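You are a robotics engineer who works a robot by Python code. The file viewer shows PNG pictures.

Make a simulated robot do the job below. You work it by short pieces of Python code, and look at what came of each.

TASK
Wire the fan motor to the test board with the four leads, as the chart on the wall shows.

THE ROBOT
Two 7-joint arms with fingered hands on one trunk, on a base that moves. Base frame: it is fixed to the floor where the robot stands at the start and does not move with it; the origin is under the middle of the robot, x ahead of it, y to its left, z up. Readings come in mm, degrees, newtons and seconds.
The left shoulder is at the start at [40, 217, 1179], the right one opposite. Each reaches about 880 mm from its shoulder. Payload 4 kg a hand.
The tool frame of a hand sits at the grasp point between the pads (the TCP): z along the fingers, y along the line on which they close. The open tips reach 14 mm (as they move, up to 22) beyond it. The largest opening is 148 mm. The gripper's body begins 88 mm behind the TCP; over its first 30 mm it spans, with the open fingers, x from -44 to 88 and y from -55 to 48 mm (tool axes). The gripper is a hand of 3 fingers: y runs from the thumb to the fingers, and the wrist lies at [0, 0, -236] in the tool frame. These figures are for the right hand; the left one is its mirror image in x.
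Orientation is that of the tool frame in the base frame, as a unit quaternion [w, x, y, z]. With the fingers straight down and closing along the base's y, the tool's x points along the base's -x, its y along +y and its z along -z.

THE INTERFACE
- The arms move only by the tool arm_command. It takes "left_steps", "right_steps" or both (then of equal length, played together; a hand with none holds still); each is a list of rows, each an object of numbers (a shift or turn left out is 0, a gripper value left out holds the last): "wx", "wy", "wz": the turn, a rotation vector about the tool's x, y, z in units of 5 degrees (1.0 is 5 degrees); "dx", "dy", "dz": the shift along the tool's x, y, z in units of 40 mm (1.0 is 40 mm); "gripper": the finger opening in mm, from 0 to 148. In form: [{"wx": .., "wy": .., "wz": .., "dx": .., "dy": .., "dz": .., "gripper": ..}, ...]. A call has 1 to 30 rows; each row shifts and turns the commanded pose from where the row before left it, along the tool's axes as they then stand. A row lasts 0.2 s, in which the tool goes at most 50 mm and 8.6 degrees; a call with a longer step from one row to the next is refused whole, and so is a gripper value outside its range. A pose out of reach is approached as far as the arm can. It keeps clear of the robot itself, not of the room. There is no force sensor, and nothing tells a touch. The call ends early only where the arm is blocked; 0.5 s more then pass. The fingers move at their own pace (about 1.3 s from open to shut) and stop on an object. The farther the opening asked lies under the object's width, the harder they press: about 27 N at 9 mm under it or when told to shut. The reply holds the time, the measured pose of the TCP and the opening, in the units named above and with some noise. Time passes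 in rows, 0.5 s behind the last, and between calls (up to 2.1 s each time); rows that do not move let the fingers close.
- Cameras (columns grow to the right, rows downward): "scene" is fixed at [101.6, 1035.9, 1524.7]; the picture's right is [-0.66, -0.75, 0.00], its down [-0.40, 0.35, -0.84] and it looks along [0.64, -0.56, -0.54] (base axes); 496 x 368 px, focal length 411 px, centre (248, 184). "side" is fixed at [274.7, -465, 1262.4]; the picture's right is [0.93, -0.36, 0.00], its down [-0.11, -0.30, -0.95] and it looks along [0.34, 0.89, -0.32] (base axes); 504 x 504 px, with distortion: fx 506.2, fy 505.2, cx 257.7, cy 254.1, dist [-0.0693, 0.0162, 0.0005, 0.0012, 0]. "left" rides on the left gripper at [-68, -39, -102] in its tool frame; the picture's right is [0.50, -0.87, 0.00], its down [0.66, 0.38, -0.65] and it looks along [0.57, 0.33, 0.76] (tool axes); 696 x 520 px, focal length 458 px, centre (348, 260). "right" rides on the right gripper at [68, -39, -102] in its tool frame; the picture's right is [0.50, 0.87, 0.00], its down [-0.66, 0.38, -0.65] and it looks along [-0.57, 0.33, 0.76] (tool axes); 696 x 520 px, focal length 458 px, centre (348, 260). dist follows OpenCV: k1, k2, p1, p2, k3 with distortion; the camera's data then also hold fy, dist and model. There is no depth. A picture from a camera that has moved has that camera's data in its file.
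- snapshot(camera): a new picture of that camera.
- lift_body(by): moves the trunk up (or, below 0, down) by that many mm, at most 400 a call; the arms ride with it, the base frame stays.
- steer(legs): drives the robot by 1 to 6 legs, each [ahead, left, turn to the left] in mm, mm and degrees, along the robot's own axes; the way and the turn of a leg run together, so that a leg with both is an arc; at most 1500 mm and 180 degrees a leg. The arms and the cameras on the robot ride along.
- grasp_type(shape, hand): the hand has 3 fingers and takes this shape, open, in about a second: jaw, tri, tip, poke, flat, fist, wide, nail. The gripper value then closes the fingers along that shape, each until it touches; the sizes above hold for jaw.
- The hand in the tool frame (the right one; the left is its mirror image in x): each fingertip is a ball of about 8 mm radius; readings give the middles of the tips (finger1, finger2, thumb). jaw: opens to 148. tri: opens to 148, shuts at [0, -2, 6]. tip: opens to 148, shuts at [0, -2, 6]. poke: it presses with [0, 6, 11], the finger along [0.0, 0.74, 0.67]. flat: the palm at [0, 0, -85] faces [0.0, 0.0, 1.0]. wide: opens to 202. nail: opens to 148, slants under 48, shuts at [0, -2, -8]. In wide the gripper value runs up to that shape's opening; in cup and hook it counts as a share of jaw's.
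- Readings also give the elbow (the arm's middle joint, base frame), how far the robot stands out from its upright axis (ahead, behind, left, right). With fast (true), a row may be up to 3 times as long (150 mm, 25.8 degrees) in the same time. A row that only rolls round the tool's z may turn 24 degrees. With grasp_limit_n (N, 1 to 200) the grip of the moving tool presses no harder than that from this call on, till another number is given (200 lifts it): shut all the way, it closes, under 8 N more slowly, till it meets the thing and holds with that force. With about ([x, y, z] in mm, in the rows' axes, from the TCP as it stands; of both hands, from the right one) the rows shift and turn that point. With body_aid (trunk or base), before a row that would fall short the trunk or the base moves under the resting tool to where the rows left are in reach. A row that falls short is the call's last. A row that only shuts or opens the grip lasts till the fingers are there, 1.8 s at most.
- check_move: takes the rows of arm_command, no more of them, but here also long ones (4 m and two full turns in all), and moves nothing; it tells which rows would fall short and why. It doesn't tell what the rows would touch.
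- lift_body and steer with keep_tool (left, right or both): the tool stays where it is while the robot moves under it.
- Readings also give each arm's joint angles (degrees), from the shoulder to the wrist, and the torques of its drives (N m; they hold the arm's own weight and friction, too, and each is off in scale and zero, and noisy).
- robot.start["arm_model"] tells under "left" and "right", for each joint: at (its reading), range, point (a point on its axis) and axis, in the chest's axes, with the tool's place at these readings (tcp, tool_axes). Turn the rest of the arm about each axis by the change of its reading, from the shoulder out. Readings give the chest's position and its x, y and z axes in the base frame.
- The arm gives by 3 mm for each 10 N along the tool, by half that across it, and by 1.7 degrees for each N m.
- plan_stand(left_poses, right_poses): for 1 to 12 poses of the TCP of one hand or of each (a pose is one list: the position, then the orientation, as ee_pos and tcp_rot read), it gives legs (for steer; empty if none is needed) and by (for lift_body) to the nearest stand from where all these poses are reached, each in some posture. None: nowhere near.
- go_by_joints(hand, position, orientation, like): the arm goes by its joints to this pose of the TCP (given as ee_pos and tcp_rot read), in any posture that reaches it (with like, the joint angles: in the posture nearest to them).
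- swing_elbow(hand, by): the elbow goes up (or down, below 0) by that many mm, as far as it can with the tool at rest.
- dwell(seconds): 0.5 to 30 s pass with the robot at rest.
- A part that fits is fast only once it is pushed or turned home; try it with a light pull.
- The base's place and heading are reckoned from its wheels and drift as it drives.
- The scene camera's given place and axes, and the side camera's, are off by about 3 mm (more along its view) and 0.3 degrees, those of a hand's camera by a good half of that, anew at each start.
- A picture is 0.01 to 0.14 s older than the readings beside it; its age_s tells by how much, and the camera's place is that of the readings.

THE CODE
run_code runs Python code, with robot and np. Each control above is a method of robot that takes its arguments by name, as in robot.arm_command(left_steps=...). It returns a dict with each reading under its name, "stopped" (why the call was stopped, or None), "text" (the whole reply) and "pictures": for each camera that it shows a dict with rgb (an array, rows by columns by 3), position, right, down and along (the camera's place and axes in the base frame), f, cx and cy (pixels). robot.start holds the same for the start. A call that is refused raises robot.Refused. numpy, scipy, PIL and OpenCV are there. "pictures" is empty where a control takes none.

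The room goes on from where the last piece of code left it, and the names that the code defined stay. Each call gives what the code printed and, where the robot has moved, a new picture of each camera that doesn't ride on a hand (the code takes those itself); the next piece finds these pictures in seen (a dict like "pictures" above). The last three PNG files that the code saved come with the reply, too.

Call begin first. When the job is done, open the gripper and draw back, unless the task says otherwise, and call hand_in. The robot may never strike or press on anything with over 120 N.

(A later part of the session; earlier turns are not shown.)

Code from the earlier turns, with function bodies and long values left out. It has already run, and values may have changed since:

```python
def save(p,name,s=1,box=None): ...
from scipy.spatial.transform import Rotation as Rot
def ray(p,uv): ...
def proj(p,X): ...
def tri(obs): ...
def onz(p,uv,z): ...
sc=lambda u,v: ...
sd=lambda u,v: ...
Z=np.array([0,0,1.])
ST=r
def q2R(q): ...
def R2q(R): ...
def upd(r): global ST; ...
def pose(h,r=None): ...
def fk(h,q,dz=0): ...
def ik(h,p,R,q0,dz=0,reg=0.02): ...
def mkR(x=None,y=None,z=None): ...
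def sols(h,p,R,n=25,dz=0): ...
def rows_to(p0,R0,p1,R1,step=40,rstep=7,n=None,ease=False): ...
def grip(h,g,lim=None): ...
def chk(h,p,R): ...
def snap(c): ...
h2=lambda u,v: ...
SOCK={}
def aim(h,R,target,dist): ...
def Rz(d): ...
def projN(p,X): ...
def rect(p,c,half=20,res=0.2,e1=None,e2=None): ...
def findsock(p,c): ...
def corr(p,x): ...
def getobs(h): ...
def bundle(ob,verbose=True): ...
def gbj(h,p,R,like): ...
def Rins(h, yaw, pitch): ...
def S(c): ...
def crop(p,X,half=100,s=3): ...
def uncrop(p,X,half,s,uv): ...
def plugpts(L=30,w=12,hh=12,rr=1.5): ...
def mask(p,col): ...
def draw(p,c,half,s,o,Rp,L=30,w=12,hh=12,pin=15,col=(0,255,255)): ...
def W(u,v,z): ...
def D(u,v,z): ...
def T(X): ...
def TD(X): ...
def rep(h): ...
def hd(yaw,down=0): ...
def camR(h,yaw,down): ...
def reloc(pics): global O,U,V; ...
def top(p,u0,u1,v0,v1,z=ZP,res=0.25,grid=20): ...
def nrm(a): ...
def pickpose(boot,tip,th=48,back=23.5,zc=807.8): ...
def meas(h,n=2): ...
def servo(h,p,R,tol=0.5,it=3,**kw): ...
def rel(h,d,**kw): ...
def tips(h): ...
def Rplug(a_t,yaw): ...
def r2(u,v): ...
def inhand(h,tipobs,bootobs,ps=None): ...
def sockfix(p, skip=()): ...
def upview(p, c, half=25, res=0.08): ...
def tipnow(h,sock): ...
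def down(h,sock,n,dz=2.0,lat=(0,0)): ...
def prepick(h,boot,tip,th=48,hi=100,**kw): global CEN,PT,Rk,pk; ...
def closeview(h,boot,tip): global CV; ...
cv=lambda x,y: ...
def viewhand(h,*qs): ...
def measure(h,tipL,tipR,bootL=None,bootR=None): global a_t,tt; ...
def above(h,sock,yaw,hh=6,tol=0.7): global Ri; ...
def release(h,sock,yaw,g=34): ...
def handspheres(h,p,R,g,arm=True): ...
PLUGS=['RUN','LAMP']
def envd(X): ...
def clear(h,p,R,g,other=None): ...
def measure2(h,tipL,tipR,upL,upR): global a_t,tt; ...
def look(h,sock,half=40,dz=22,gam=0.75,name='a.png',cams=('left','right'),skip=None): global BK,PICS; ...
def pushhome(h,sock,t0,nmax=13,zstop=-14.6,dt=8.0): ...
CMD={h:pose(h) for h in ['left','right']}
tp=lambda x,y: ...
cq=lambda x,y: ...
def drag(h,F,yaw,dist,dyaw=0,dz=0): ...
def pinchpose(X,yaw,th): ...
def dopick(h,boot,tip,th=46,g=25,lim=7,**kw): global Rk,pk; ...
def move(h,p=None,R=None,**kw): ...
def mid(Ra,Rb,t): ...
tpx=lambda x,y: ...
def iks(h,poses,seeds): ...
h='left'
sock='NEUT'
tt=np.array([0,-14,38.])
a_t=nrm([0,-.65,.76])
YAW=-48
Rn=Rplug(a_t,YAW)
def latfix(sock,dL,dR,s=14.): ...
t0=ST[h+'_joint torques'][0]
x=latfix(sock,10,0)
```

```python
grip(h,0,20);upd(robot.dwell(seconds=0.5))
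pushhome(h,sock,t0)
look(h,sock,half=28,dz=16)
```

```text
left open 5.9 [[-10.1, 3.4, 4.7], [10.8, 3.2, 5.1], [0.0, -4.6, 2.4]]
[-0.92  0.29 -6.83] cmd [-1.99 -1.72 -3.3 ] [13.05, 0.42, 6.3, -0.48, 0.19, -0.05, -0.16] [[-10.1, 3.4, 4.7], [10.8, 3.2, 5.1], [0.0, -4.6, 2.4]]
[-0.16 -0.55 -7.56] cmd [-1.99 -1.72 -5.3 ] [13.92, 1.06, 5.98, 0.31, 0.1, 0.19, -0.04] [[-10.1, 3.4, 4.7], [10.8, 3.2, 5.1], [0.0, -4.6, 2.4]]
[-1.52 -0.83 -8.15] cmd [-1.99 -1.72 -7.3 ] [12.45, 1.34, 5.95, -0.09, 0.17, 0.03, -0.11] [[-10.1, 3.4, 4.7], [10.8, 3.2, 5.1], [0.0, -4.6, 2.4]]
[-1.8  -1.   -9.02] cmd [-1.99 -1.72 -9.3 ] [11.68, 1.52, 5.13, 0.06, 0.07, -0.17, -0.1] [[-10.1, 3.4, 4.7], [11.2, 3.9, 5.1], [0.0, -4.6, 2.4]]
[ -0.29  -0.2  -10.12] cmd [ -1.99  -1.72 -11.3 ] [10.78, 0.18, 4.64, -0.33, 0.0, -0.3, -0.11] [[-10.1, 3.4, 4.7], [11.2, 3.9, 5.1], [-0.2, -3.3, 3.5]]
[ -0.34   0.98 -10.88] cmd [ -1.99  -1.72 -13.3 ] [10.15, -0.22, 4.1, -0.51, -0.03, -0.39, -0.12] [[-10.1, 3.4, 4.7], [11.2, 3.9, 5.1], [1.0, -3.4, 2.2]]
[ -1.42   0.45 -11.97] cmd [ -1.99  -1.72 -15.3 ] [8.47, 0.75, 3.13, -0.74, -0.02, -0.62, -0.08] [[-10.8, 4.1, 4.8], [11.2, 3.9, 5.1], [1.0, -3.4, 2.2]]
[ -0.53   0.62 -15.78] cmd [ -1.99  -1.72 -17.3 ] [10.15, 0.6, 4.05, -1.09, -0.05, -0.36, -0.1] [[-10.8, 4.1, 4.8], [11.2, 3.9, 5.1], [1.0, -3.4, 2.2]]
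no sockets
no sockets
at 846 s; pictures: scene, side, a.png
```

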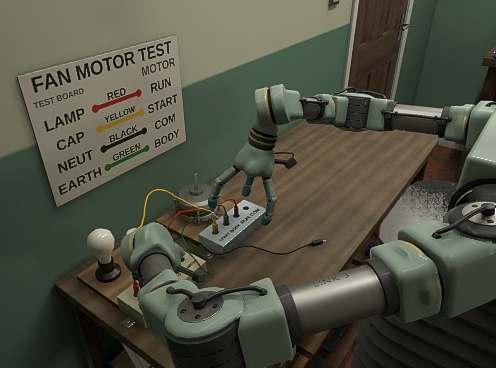

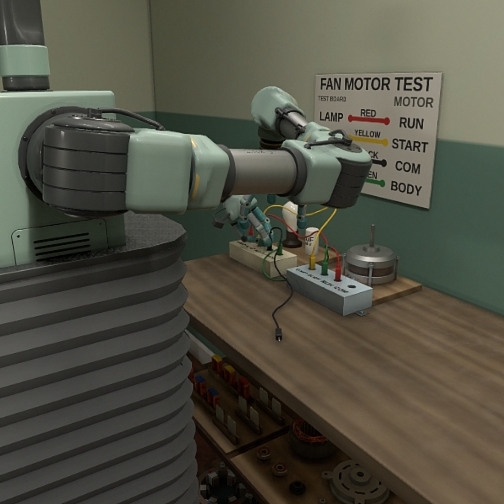

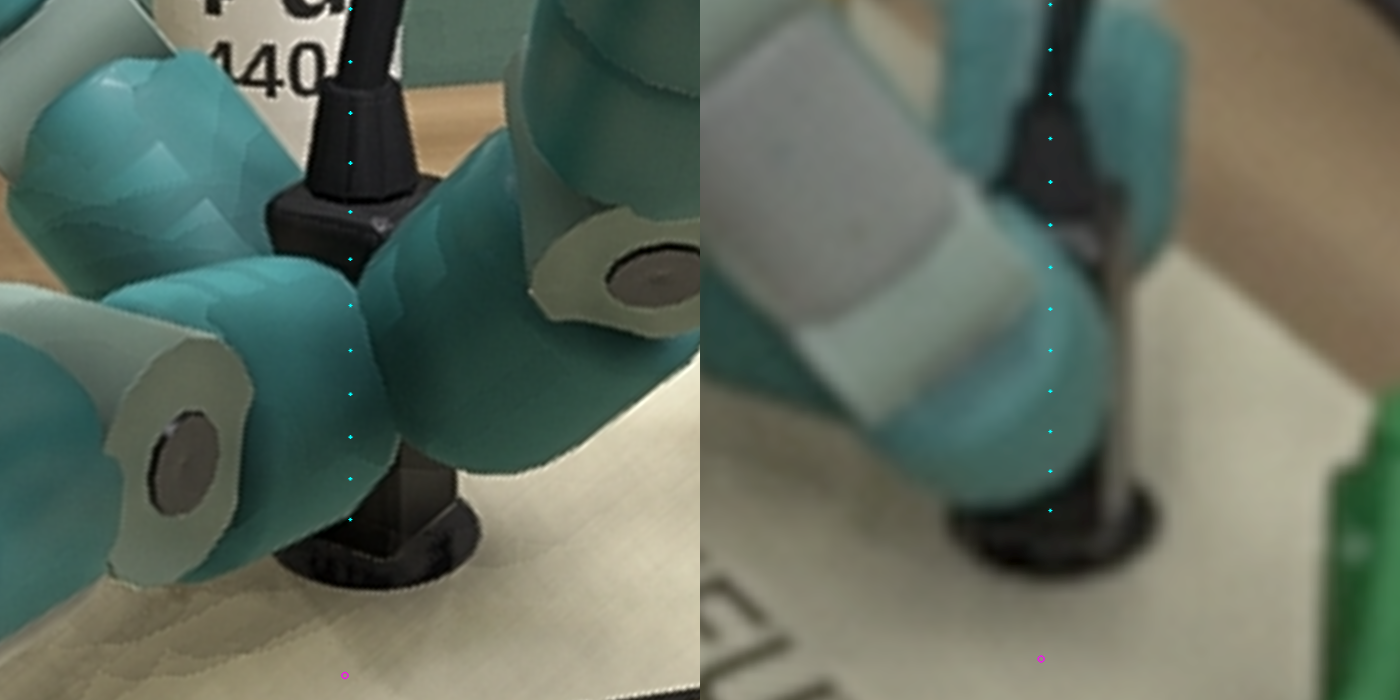

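```python
down(h,sock,2,1.5)
e=(pose(h)[0]-CMD[h][0])[2]
rel(h,Z*max(0,e-2),quiet=True,step=4)
grip(h,27);upd(robot.dwell(seconds=0.5))
rel(h,-hd(-42)*15+Z*14,step=5,quiet=True)
rel(h,-hd(-25)*32+Z*30,step=8)
PLUGS.append('NEUT')
rel(h,D(-15,0,8),step=8)
grip(h,60,200);upd(robot.dwell(seconds=0.5))
look(h,sock,half=28,dz=16,skip=())
save(PICS[1]['rgb'],'b.png',1.5);save(PICS[0]['rgb'],'c.png',1.5)
```

```text
[ -0.47   0.54 -16.17] cmd [ -1.99  -1.72 -18.8 ] [8.96, 0.1, 3.21, -0.87, -0.2, -0.49, -0.07] [[-10.8, 4.1, 4.8], [11.2, 3.9, 5.1], [1.0, -3.4, 2.2]]
[ -0.5    0.27 -16.66] cmd [ -1.99  -1.72 -20.3 ] [8.56, 0.26, 2.72, -1.84, -0.32, -0.6, -0.12] [[-10.8, 4.1, 4.8], [11.2, 3.9, 5.1], [1.0, -3.4, 2.2]]
left open 27.4 [[-19.3, 10.7, 6.5], [19.4, 10.4, 6.2], [0.3, -16.9, 3.7]]
left t 853.4 T [853.5 559.  904.7] err [ 0.4  1.4 -5.1] [-0.2  0.2  0.1] open 27.5 q [ 81  64 -93  96 111 -48  -7] elb [ 504.  793. 1149.] stop None
left t 854.8 T [840.5 559.1 913.7] err [ 2.4  1.4 -4.1] [-0.2  0.2  0.1] open 27.5 q [ 82  66 -93 100 110 -49  -4] elb [ 492.  800. 1151.] stop None
left open 59.7 [[-31.5, 19.9, 5.6], [33.2, 18.3, 6.4], [-0.2, -38.7, 5.9]]
no sockets
no sockets
at 856 s; pictures: scene, side, a.png, b.png, c.png
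```

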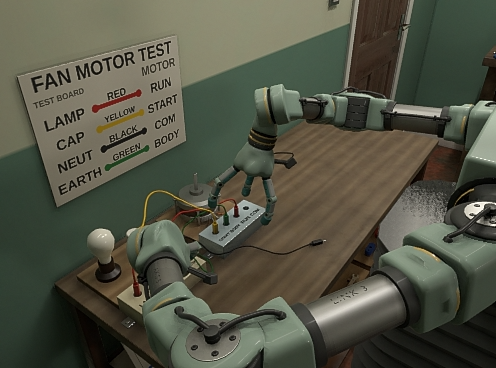

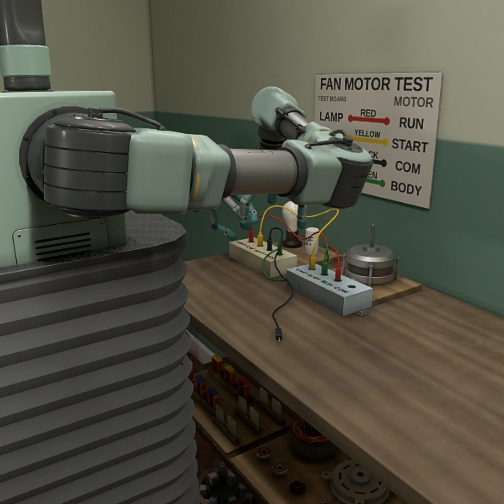

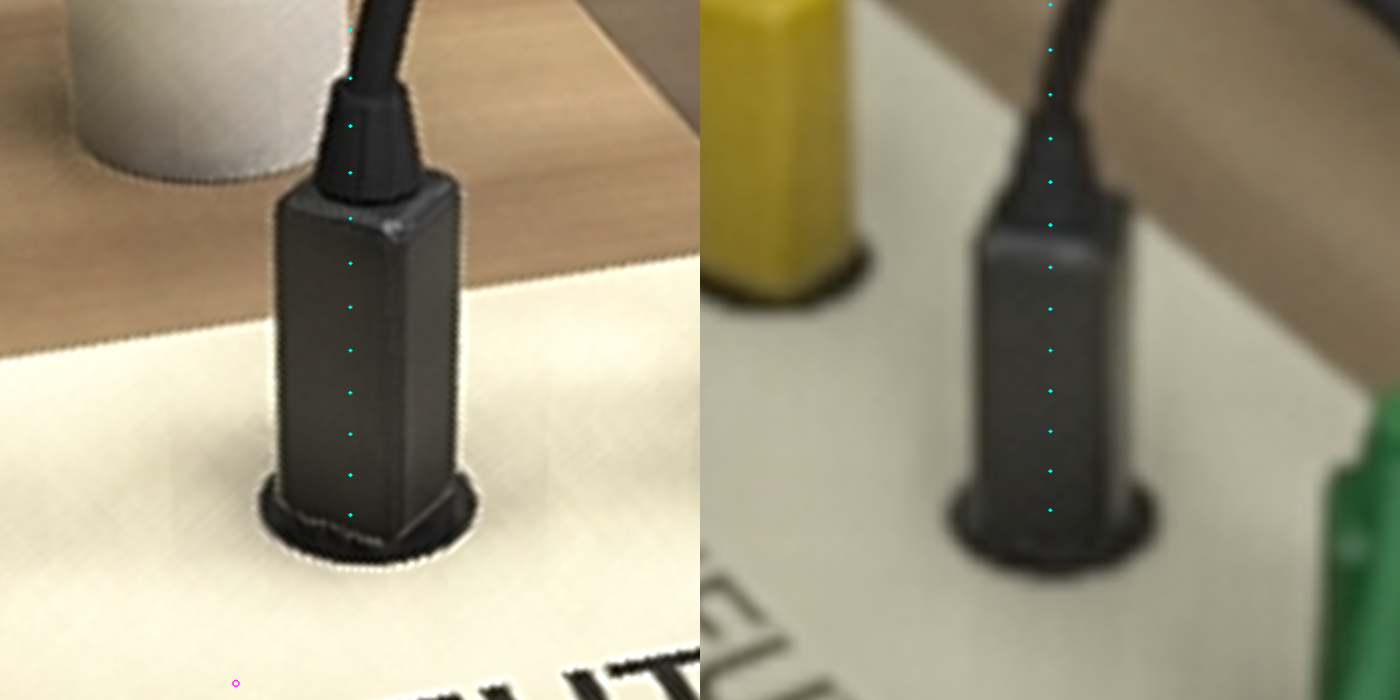

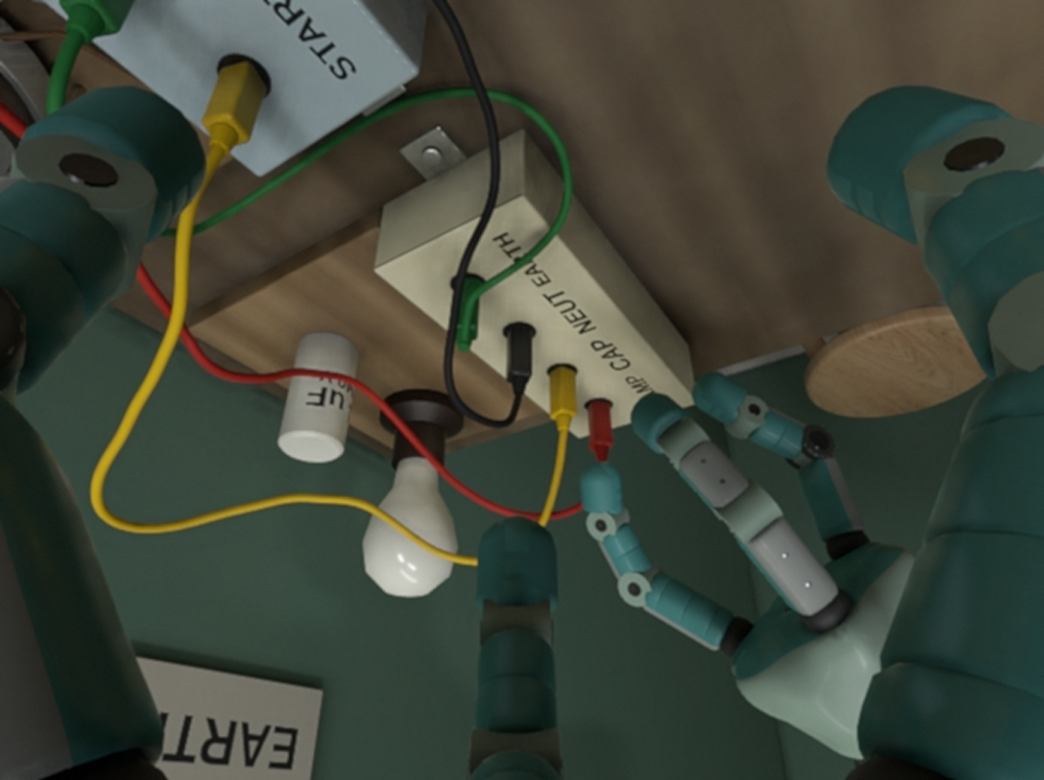

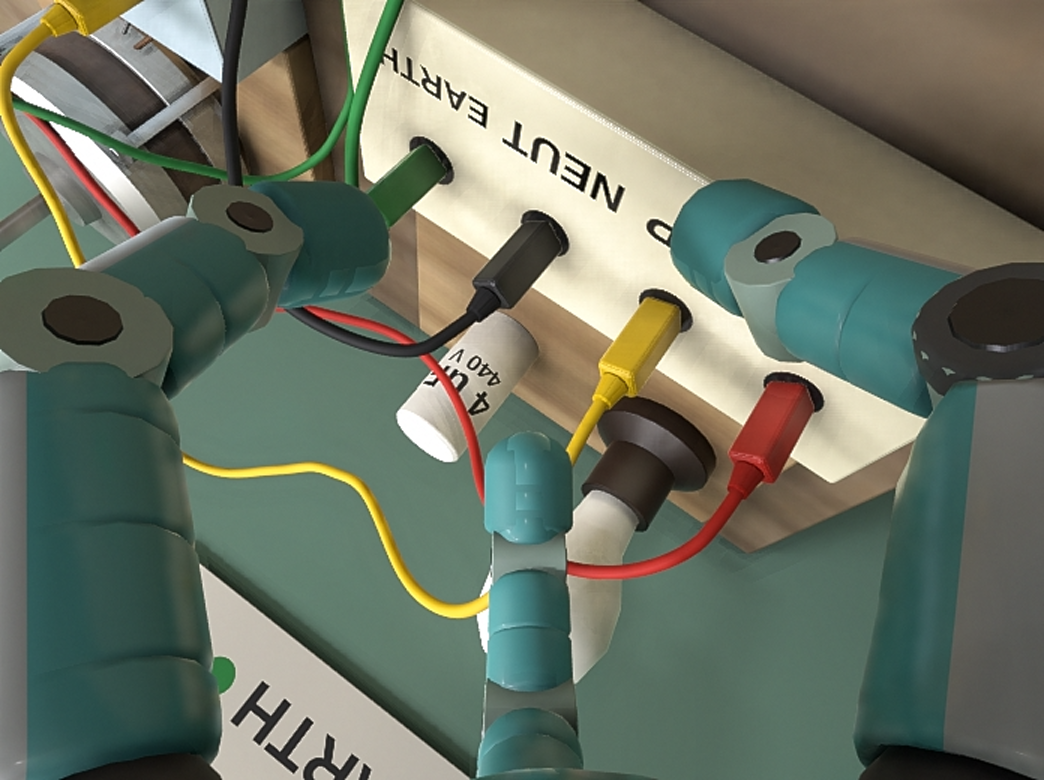

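```python
move('left',W(790,590,980),step=20)
h='right'
Rt=camR(h,20,68);pt=aim(h,Rt,W(700,200,800),350)
clear(h,pt,Rt,118,other=('left',*pose('left'),60));chk(h,pt,Rt)
move(h,W(760,280,1040),step=25)
move(h,pt+D(30,0,20),Rt,step=25);upd(robot.dwell(seconds=0.5))
p=S(h);im=top(p,580,900,40,420,z=805.,res=0.35);save((255*(im/255.)**.75).astype(np.uint8),'a.png')
```

```text
left t 857.5 T [788.8 592.  975. ] err [-1.2  2.  -5. ] [-0.2  0.2  0.1] open 59.8 q [ 88  76 -90 109 116 -58  -2] elb [ 435.  828. 1172.] stop None
right [ 616.  169. 1003.] {}
every row is in reach
right fingertips at the last pose, as now bent (base frame): [[503.0, 331.0, 1008.0], [616.0, 334.0, 976.0], [567.0, 232.0, 1008.0]]
right t 859.1 T [ 760.   280.7 1040.5] err [-0.   0.7  0.5] [ 0.   0.  -0.3] open 117.7 q [  88   18  -71  106  122 -115    7] elb [ 674.  -40. 1179.] stop None
right t 861.3 T [ 644.9  169.7 1024.1] err [-1.   0.6  1.3] [-0.1 -0.3  0.1] open 117.7 q [ 105   25  -97  110  157 -114   42] elb [ 653.  -78. 1267.] stop None
at 862 s; pictures: scene, side, a.png
```

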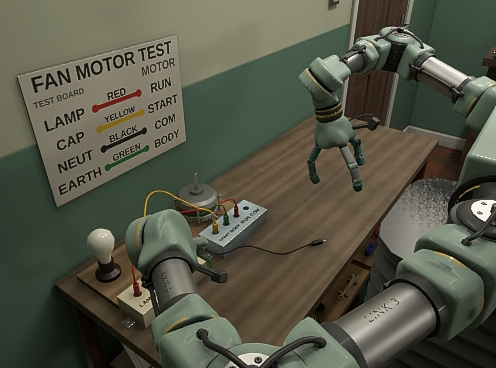

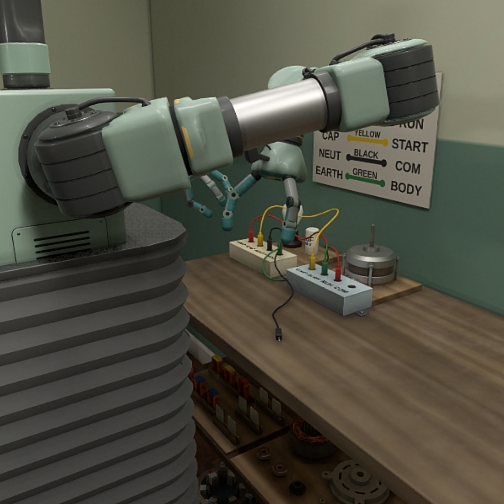

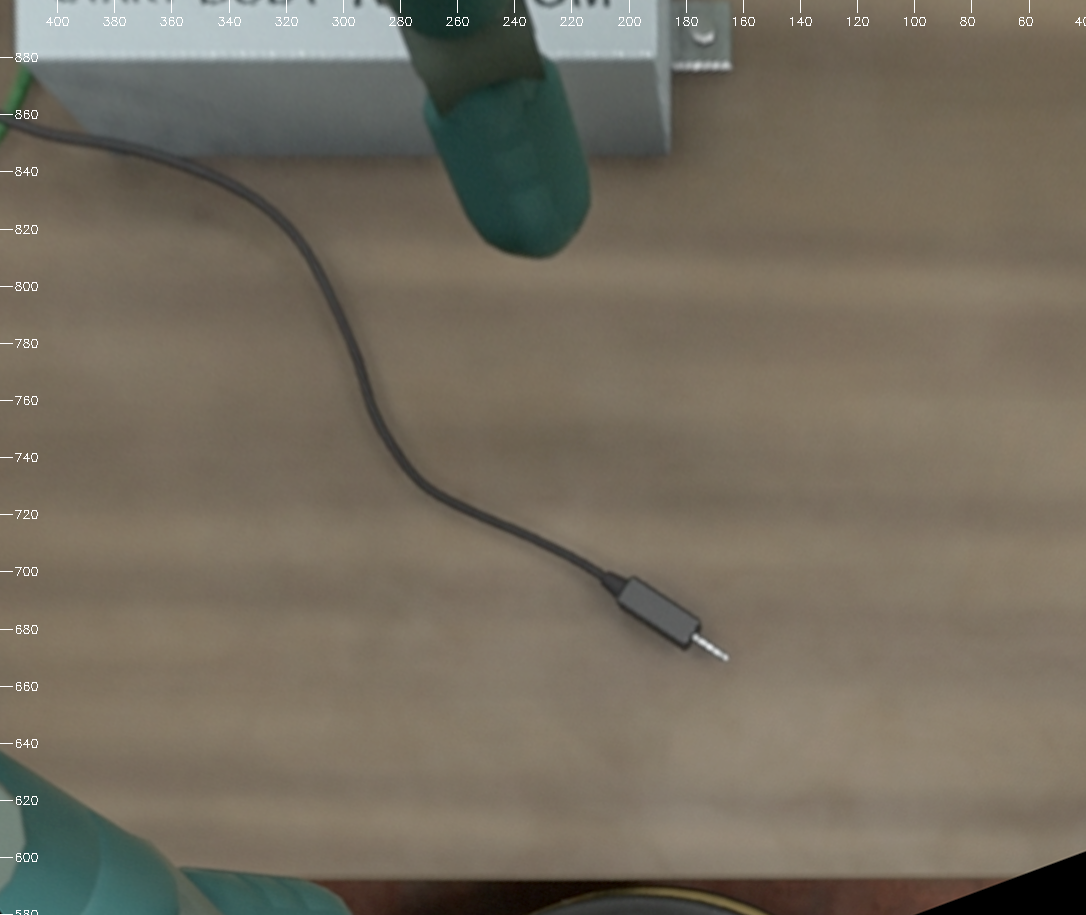

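```python
boot,tip=(698,209),(669.4,164.9)
for th in (47,42):
    pk_,Rk_=pickpose(boot,tip,th)
    clear(h,pk_,Rk_,36,other=('left',*pose('left'),60))
    print(np.degrees(Rot.from_matrix(Rk_@CMD[h][1].T).magnitude()))
    chk(h,pk_+Z*100,Rk_);chk(h,pk_,Rk_)
    print(ik(h,pk_,Rk_,ST[h+'_joint angles']))
print([ (j['range']) for j in robot.start['arm_model']['right']['joints']] if 'joints' in robot.start['arm_model']['right'] else robot.start['arm_model']['right'])
```

```text
right [689. 196. 818.] {'table': (-4.9, 'f30')}
43.240150133457426
right hand would fall short: row 10, 11, 12 (row 10: joint 5 at its end (1 is at the shoulder); short by 10.0 mm and 4.0 degrees; another posture of the arm reaches the last pose; with body_aid the robot looks for a place from which the rows are in reach)
right fingertips at the last pose, as now bent (base frame): [[580.0, 381.0, 889.0], [691.0, 340.0, 889.0], [611.0, 295.0, 964.0]]
every row is in reach
right fingertips at the last pose, as now bent (base frame): [[581.0, 381.0, 789.0], [691.0, 340.0, 789.0], [612.0, 295.0, 864.0]]
(array([  84.08,   -9.3 , -125.72,   61.95,  158.  , -129.17,   57.2 ]), np.float64(0.015915540836115707))
right [689. 195. 818.] {'table': (-4.5, 'f150')}
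39.464951564901256
every row is in reach
right fingertips at the last pose, as now bent (base frame): [[581.0, 382.0, 891.0], [692.0, 341.0, 891.0], [610.0, 291.0, 959.0]]
every row is in reach
right fingertips at the last pose, as now bent (base frame): [[581.0, 382.0, 791.0], [692.0, 341.0, 791.0], [610.0, 291.0, 859.0]]
(array([  85.32,   -5.38, -122.37,   69.09,  151.52, -123.15,   57.16]), np.float64(0.011094738819851117))
{'at': [113.83, -2.18, -76.51, 72.33, -122.83, 138.28, 117.86], 'range': [[-66.0, 170.0], [-23.0, 147.0], [-147.0, 147.0], [2.0, 144.0], [-164.0, 164.0], [-164.0, 164.0], [-172.0, 172.0]], 'point': [[35.8, -149.0, 0.6], [35.8, -219.2, 0.5], [135.8, -215.1, 45.1], [365.3, -176.4, 155.2], [406.3, -101.0, 192.9], [435.5, 76.0, 252.3], [435.8, 76.2, 197.3]], 'axis': [[0.0, -1.0, -0.0022], [0.4073, 0.002, -0.9133], [0.9126, 0.0372, 0.4071], [-0.3879, -0.2351, 0.8912], [0.1542, 0.9367, 0.3143], [-0.402, 0.7676, -0.4992], [0.0055, 0.0042, -1.0]], 'slides': [False, False, False, False, False, False, False], 'tcp': [436.8, 77.0, 16.6], 'tool_axes': [[-1.0, 0.0, -0.0055], [0.0, 1.0, 0.0042], [0.0055, 0.0042, -1.0]]}
at 862 s; pictures: scene, side
```

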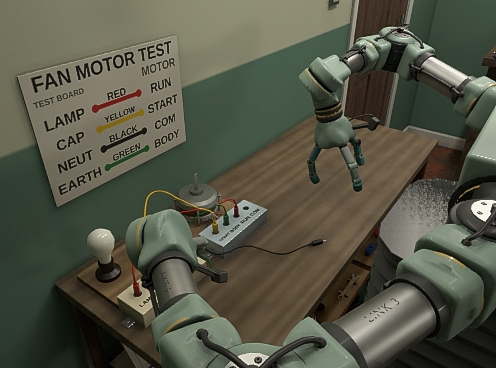

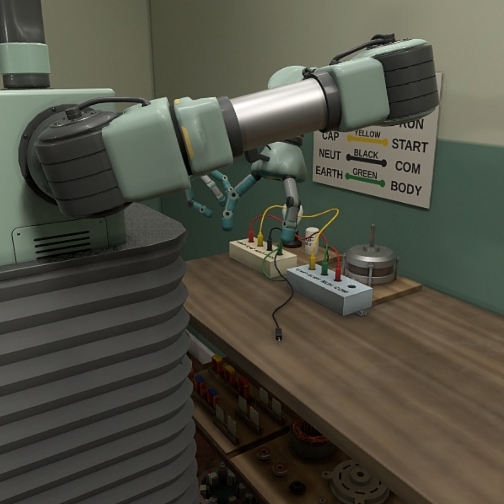

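```python
pk,Rk=pickpose(boot,tip,45)
move(h,pk+Z*100,mid(CMD[h][1],Rk,0.6),g=36,step=25)
chk(h,pk+Z*55,Rk)
move(h,pk+Z*55,Rk,step=20)
move(h,pk+Z*24,Rk,step=15);upd(robot.dwell(seconds=0.5))
q=closeview(h,boot,tip);save(q['rgb'],'b.png',1.5)
```

```text
right t 863.3 T [687.6 196.2 918. ] err [-1.6  0.7  0.3] [-0.1 -0.2 -0.2] open 41.3 q [  99    5 -114   88  155 -119   51] elb [ 682.   44. 1221.] stop None
every row is in reach
right fingertips at the last pose, as now bent (base frame): [[609.0, 355.0, 860.0], [652.0, 339.0, 860.0], [620.0, 319.0, 890.0]]
right t 864.6 T [688.2 196.1 873.5] err [-1.   0.7  0.8] [ 0.1 -0.1  0.1] open 38.3 q [  95   -6 -126   74  162 -124   57] elb [ 677.  113. 1190.] stop None
right t 865.7 T [689.9 195.  841.8] err [ 0.7 -0.4  0.1] [0.  0.1 0.1] open 38.3 q [  87   -6 -123   70  157 -128   60] elb [ 678.  112. 1151.] stop None
at 866 s; pictures: scene, side, a.png, b.png
```

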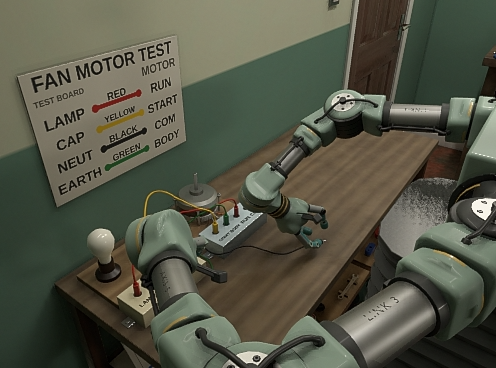

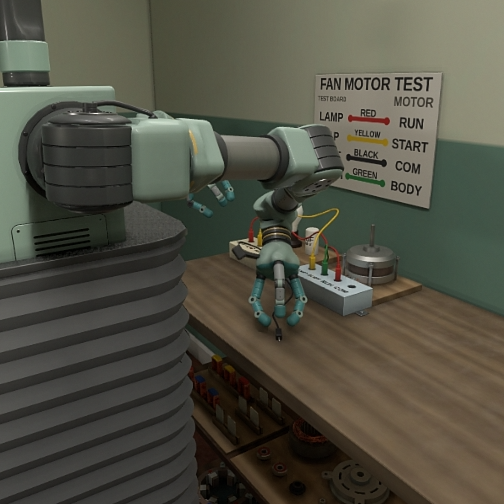

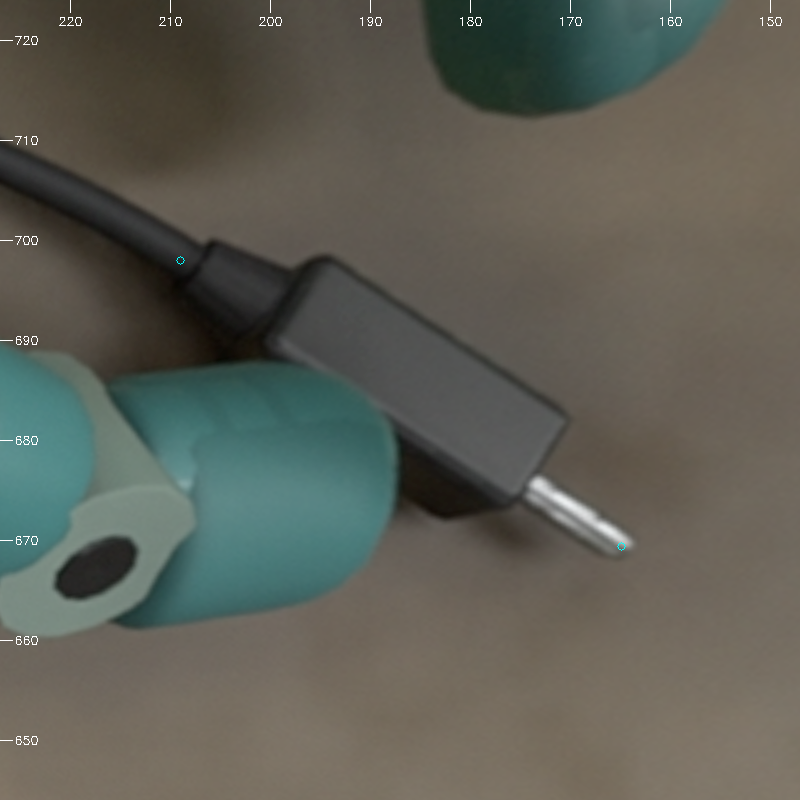

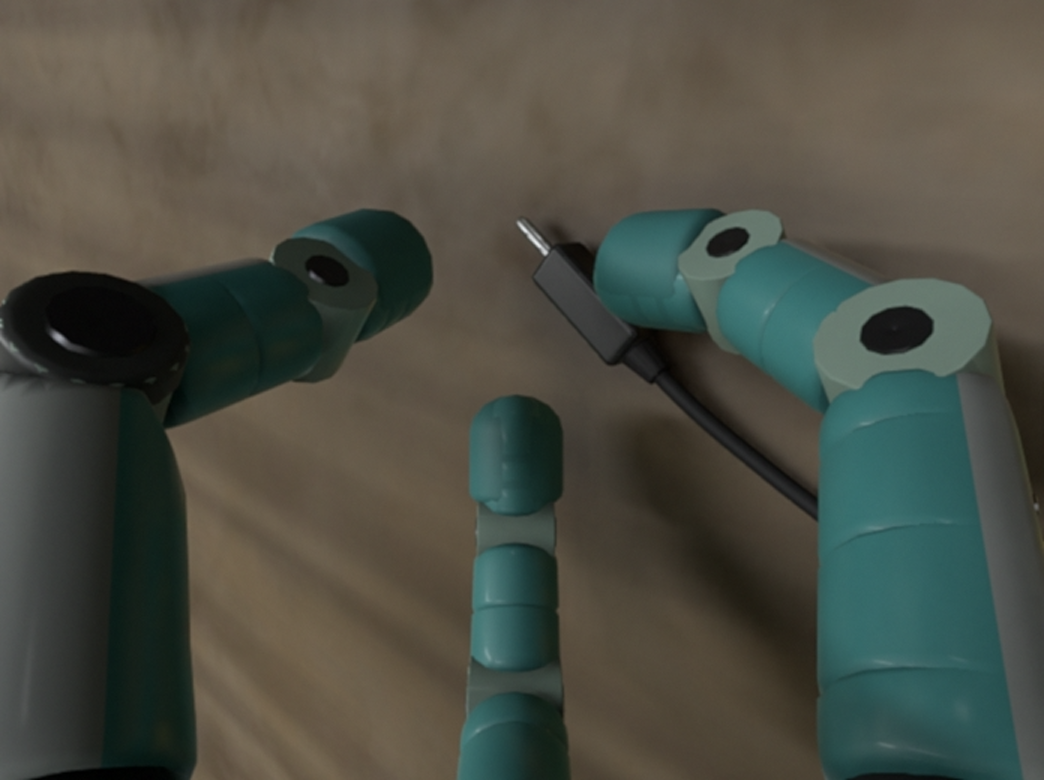

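```python
dopick(h,cv(193,267),cv(630,549),th=45,lim=7)
```

```text
right open 23.4 [[15.9, 10.0, 5.6], [-16.7, 8.9, 6.1], [0.8, -19.4, 5.9]]
right t 869.2 T [687.3 194.9 835.2] err [-0.7  0.3  0.7] [-0.1  0.1  0.1] open 25.5 q [  86   -6 -123   69  156 -127   60] elb [ 680.  108. 1142.] stop None
servo right 1 res [0.43 2.2  1.1 ] [-0.03  0.05 -0.04] q [  85   -6 -123   68  155 -127   59] elb [ 679.  116. 1138.]
[ 0.43 -0.05  7.  ] [813.39 813.52] [15.47, -1.99, 4.34, -0.42, -0.05, -0.21, -0.2]
[ 2.05 -1.04  4.7 ] [811.09 811.22] [15.55, -2.45, 4.45, -0.64, -0.06, -0.21, -0.15]
[-0.6   0.39  1.8 ] [808.19 808.32] [15.16, -2.63, 4.18, -0.51, 0.01, -0.1, -0.08]
[0.85 2.72 1.2 ] [808.44 809.49] [14.81, -2.54, 3.94, -0.26, 0.02, 0.03, -0.15]
[0.88 2.41 1.3 ] [808.51 808.13] [13.6, -1.28, 3.41, -0.12, -0.37, 0.21, -0.09]
[1.13 2.15 1.7 ] [809.   808.95] [11.49, -0.43, 2.18, 0.43, -0.5, 0.37, -0.1]
right open 7.9 [[12.2, 4.4, 5.0], [-11.5, 3.5, 6.1], [-0.2, -8.8, 5.0]]
[-1.82 -1.8  -2.2 ] [808.86 808.7  818.17] [14.44, -1.55, 3.66, -0.12, -0.03, 0.0, -0.11]
[-1.94 -1.87  4.2 ] [814.48 815.96 823.58] [[12.0, 5.0, 5.5], [-11.0, 3.5, 4.9], [0.3, -6.8, 4.4]] [16.81, -2.87, 4.47, -0.14, 0.13, -0.32, -0.14]
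right t 883.4 T [688.5 191.8 851.7] err [ 1.  -0.2  0.4] [-0.   0.2 -0.1] open 7.1 q [  89   -5 -123   72  158 -127   60] elb [ 681.  107. 1162.] stop None
[[12.0, 5.0, 5.5], [-11.1, 5.6, 4.4], [0.3, -6.8, 4.4]]
at 883 s; pictures: scene, side, a.png
```

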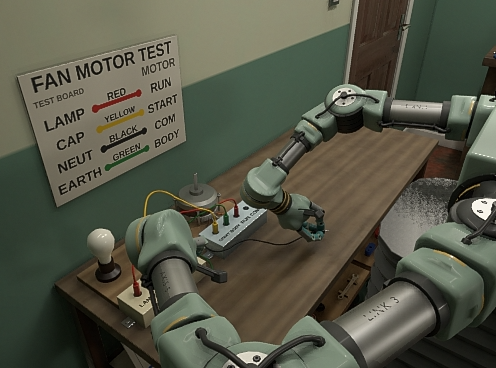

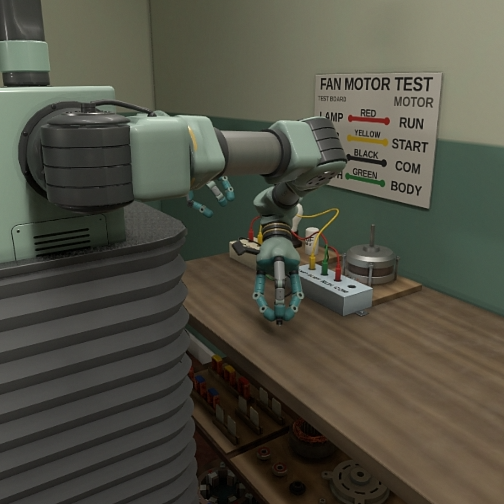

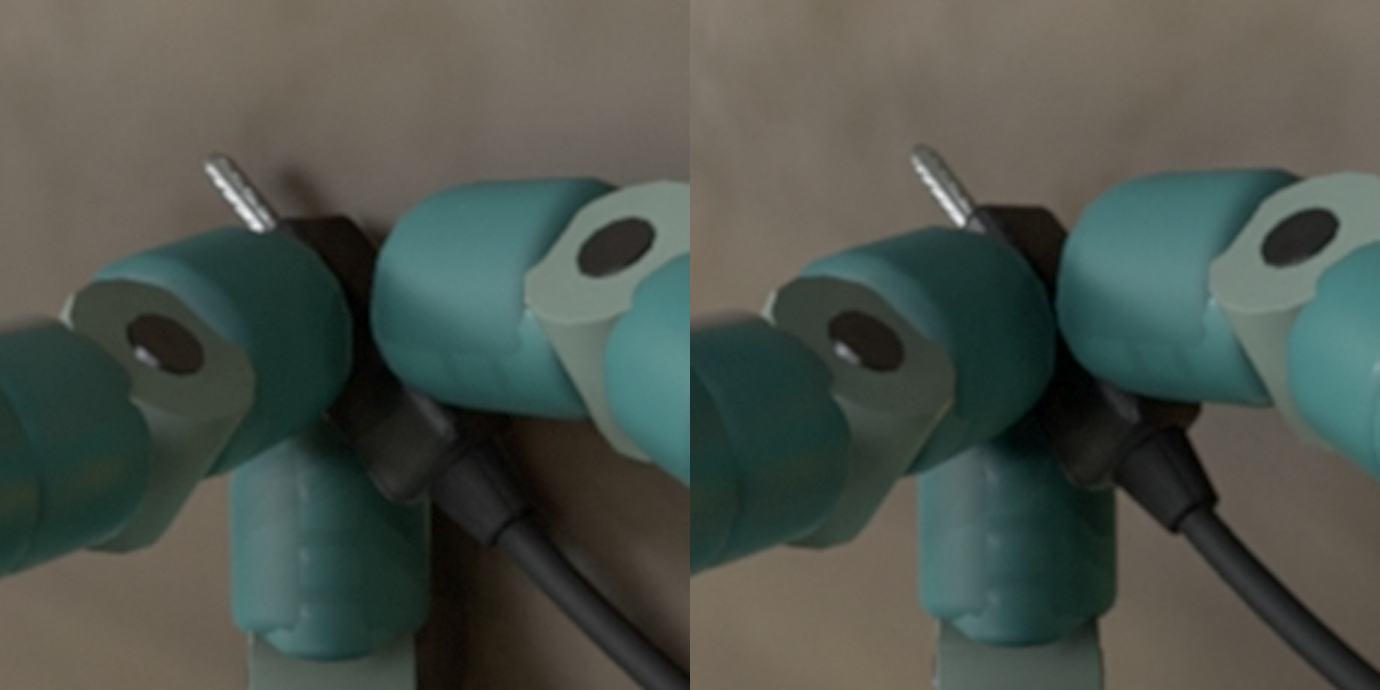

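```python
sock='COM';YAW=48
tt=np.array([0,-16,38.]);a_t=nrm([0,-.64,.77]);Ri=Rplug(a_t,YAW);R0=CMD[h][1]
pl=SOCK[sock]+Z*22-Ri@tt
print(np.degrees(Rot.from_matrix(Ri@R0.T).magnitude()))
move(h,W(705,198,885),mid(R0,Ri,0.2),step=12,rstep=5);print(ST[h+'_fingertips'])
move(h,W(750,200,910),mid(R0,Ri,0.6),step=15,rstep=5);print(ST[h+'_fingertips'])
move(h,W(815,200,920),Ri,step=15,rstep=5);print(ST[h+'_fingertips'])
clear(h,pl-Z*36,Ri,12)
Rl=camR('left',-57,32);pL=aim('left',Rl,SOCK[sock]+Z*25,320)+Z*10
clear('left',pL,Rl,118,other=(h,pl,Ri,12));chk('left',pL,Rl)
p=S(h); save(p['rgb'],'a.png',1.5)
```

```text
84.90619855168393
right t 884.8 T [705.9 197.3 884.2] err [ 0.9 -0.7 -0.8] [ 0.1  0.  -0.1] open 7.2 q [  94    6 -112   88  144 -116   62] elb [ 684.   35. 1195.] stop None
[[12.0, 5.0, 5.5], [-11.1, 5.6, 4.4], [0.3, -6.8, 4.4]]
right t 886.7 T [750.7 200.3 911.2] err [0.7 0.3 1.2] [ 0.1 -0.1 -0. ] open 7.2 q [ 89  26 -95 109 112 -97  62] elb [ 661.  -88. 1174.] stop None
[[12.0, 5.0, 5.5], [-11.1, 5.6, 4.4], [0.3, -6.8, 4.4]]
right t 889.2 T [814.9 199.3 920.7] err [-0.1 -0.7  0.7] [-0.1 -0.3 -0.3] open 7.2 q [ 68  41 -77 116  76 -70  48] elb [ 597. -168. 1085.] stop None
[[12.0, 5.0, 5.5], [-11.1, 5.6, 4.4], [0.3, -6.8, 4.4]]
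right [895. 209. 870.] {'table': (43.6, 'f-90'), 'box1': (-1.1, 'f-90'), 'RUN': (19.8, 'f30')}
left [812. 357. 975.] {'other': (59.5, 'f30/f30')}
every row is in reach
left fingertips at the last pose, as now bent (base frame): [[681.0, 518.0, 960.0], [742.0, 504.0, 977.0], [726.0, 565.0, 960.0]]
at 889 s; pictures: scene, side, a.png
```

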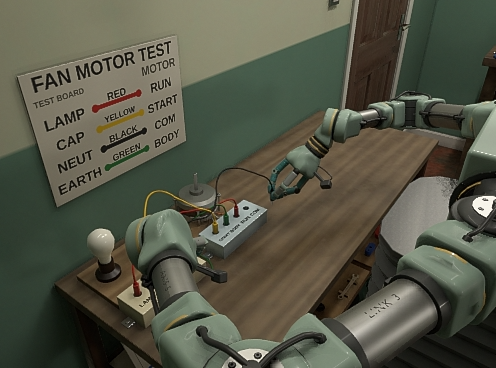

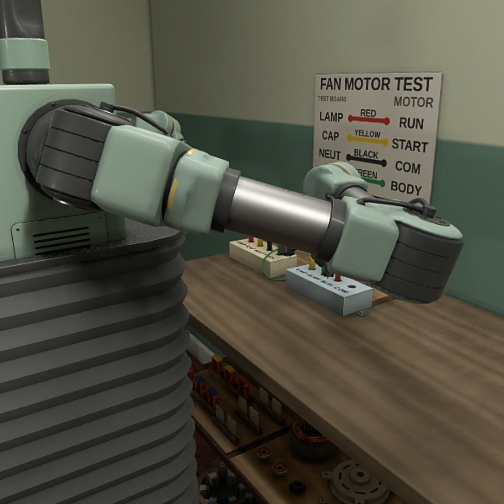

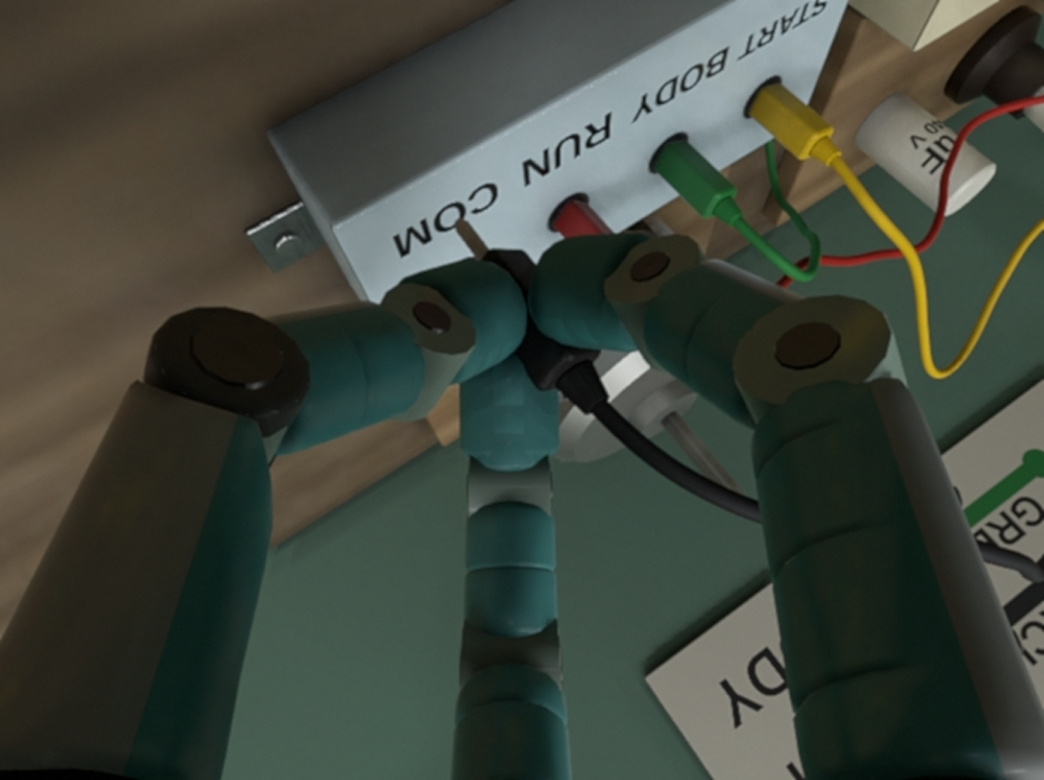

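```python
move(h,pl+Z*10-D(30,0,0),Ri,step=12);print(ST[h+'_fingertips'])
move(h,pl,Ri,step=8);print(ST[h+'_fingertips'])
pL0=aim('left',Rl,SOCK[sock]+Z*25,430)+Z*30
clear('left',pL0,Rl,118,other=(h,pl,Ri,12))
move('left',pL0,Rl,g=118,step=25);upd(robot.dwell(seconds=0.5))
p=S('left');save(p['rgb'][::-1,::-1],'a.png',1.8)
p=S('scene');save(p['rgb'][120:340,60:360],'b.png',4)
```

```text
right t 890.7 T [865.3 208.8 914.6] err [ 0.5 -0.3 -1. ] [-0.1 -0.2 -0.2] open 7.2 q [ 70  36 -76 104  80 -67  39] elb [ 616. -143. 1082.] stop None
[[12.0, 5.0, 5.5], [-11.1, 5.6, 4.4], [0.3, -6.8, 4.4]]
right t 892.1 T [893.9 207.3 904.3] err [-0.8 -1.7 -1.3] [-0.  -0.1 -0. ] open 7.2 q [ 70  34 -76  96  81 -64  32] elb [ 625. -132. 1080.] stop None
[[12.0, 5.0, 5.5], [-11.1, 5.6, 4.4], [0.3, -6.8, 4.4]]
left [ 762.  436. 1053.] {}
left t 894.9 T [ 763.3  435.  1050.1] err [ 1.6 -0.7 -2.8] [0.  0.1 0. ] open 116.4 q [105  48 -92 113 129 -93 -24] elb [ 577.  732. 1248.] stop None
at 895 s; pictures: scene, side, a.png, b.png
```

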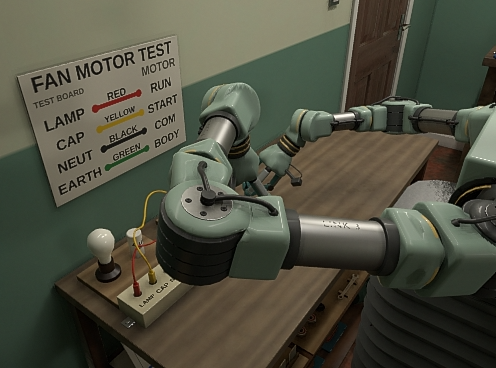

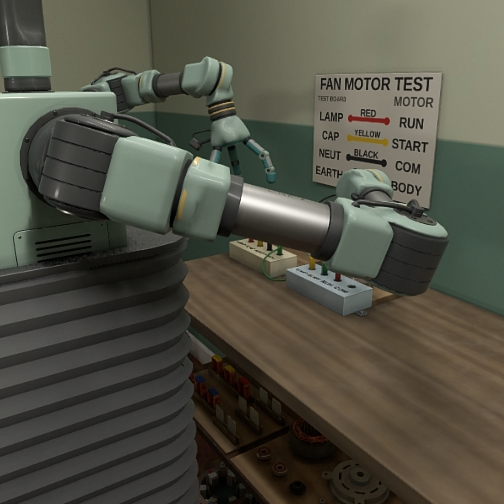

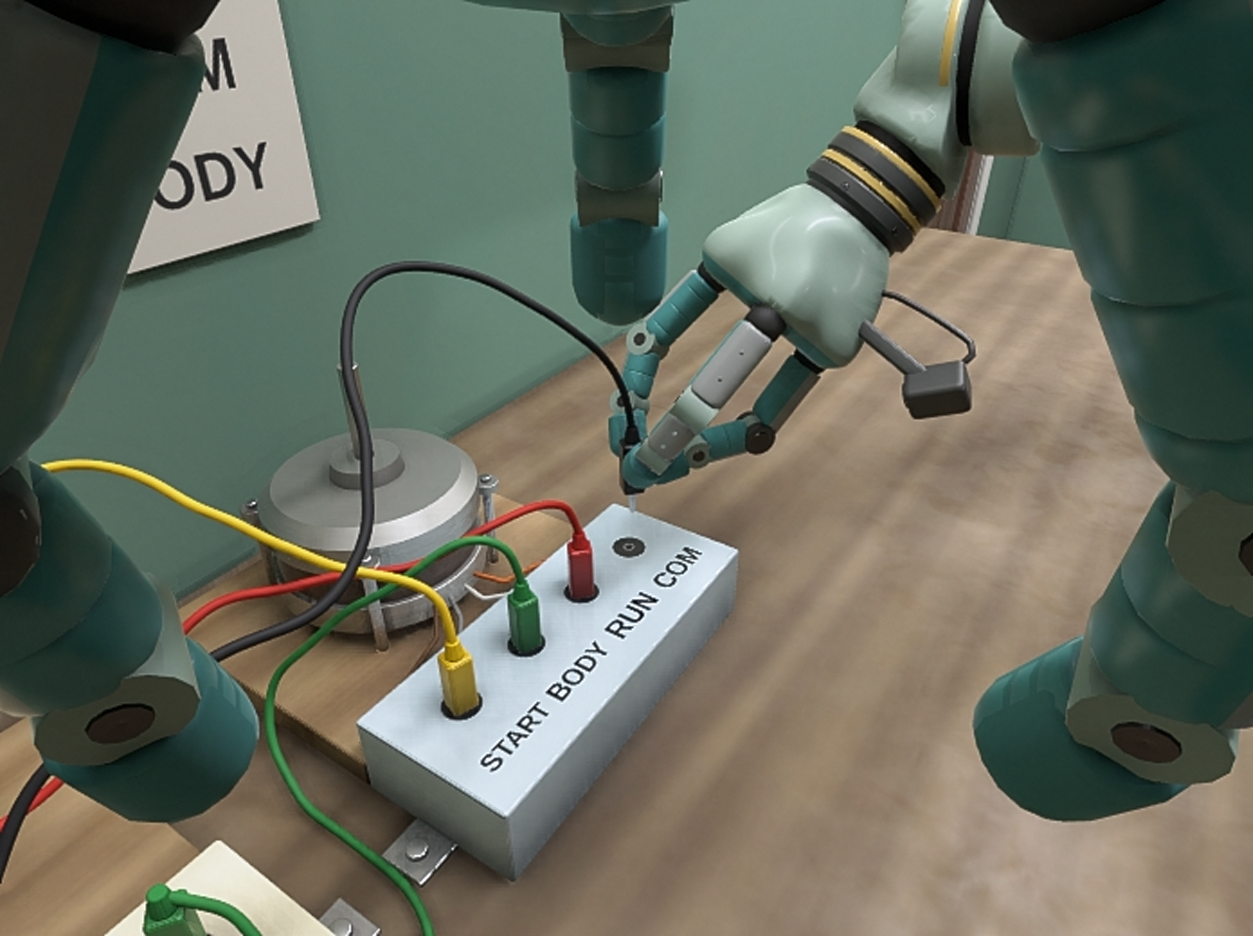

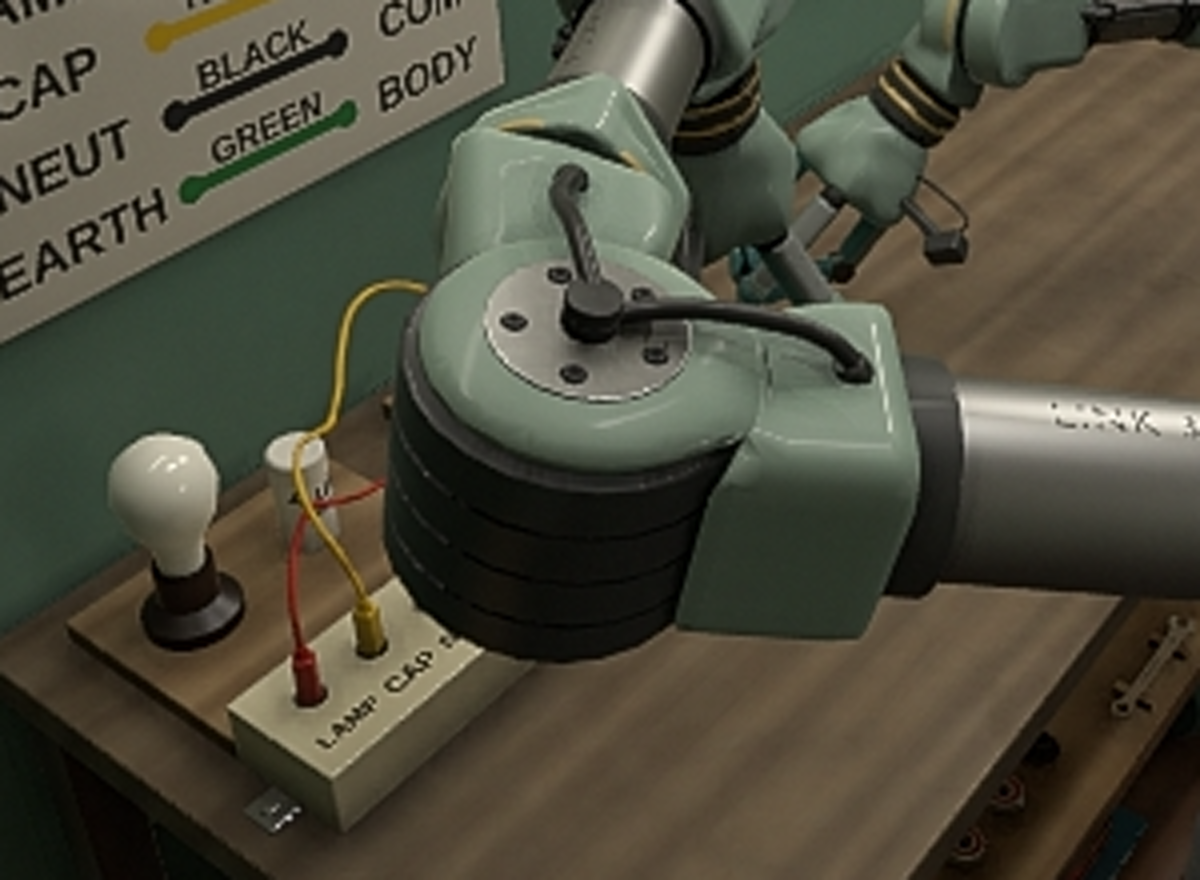

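```python
Rl=camR('left',-54,30);pL=aim('left',Rl,SOCK[sock]+Z*25,360)+Z*10
clear('left',pL,Rl,118,other=(h,pl,Ri,12))
move('left',pL,Rl,step=20);upd(robot.dwell(seconds=0.5))
look(h,sock,half=40,dz=40)
```

```text
left [783. 383. 989.] {}
left t 896.9 T [784.1 382.4 985.5] err [ 1.  -0.7 -3.3] [0.1 0.5 0. ] open 116.4 q [ 97  41 -92 112 114 -85 -18] elb [ 616.  697. 1206.] stop None
fix ['COM'] [ 0.5   0.63  0.04 -0.12  0.09  0.01] chi 4.1
fix ['COM'] [ 0.62 -0.63 -0.12  0.05  0.05  0.02] chi 2.8
at 897 s; pictures: scene, side, a.png
```

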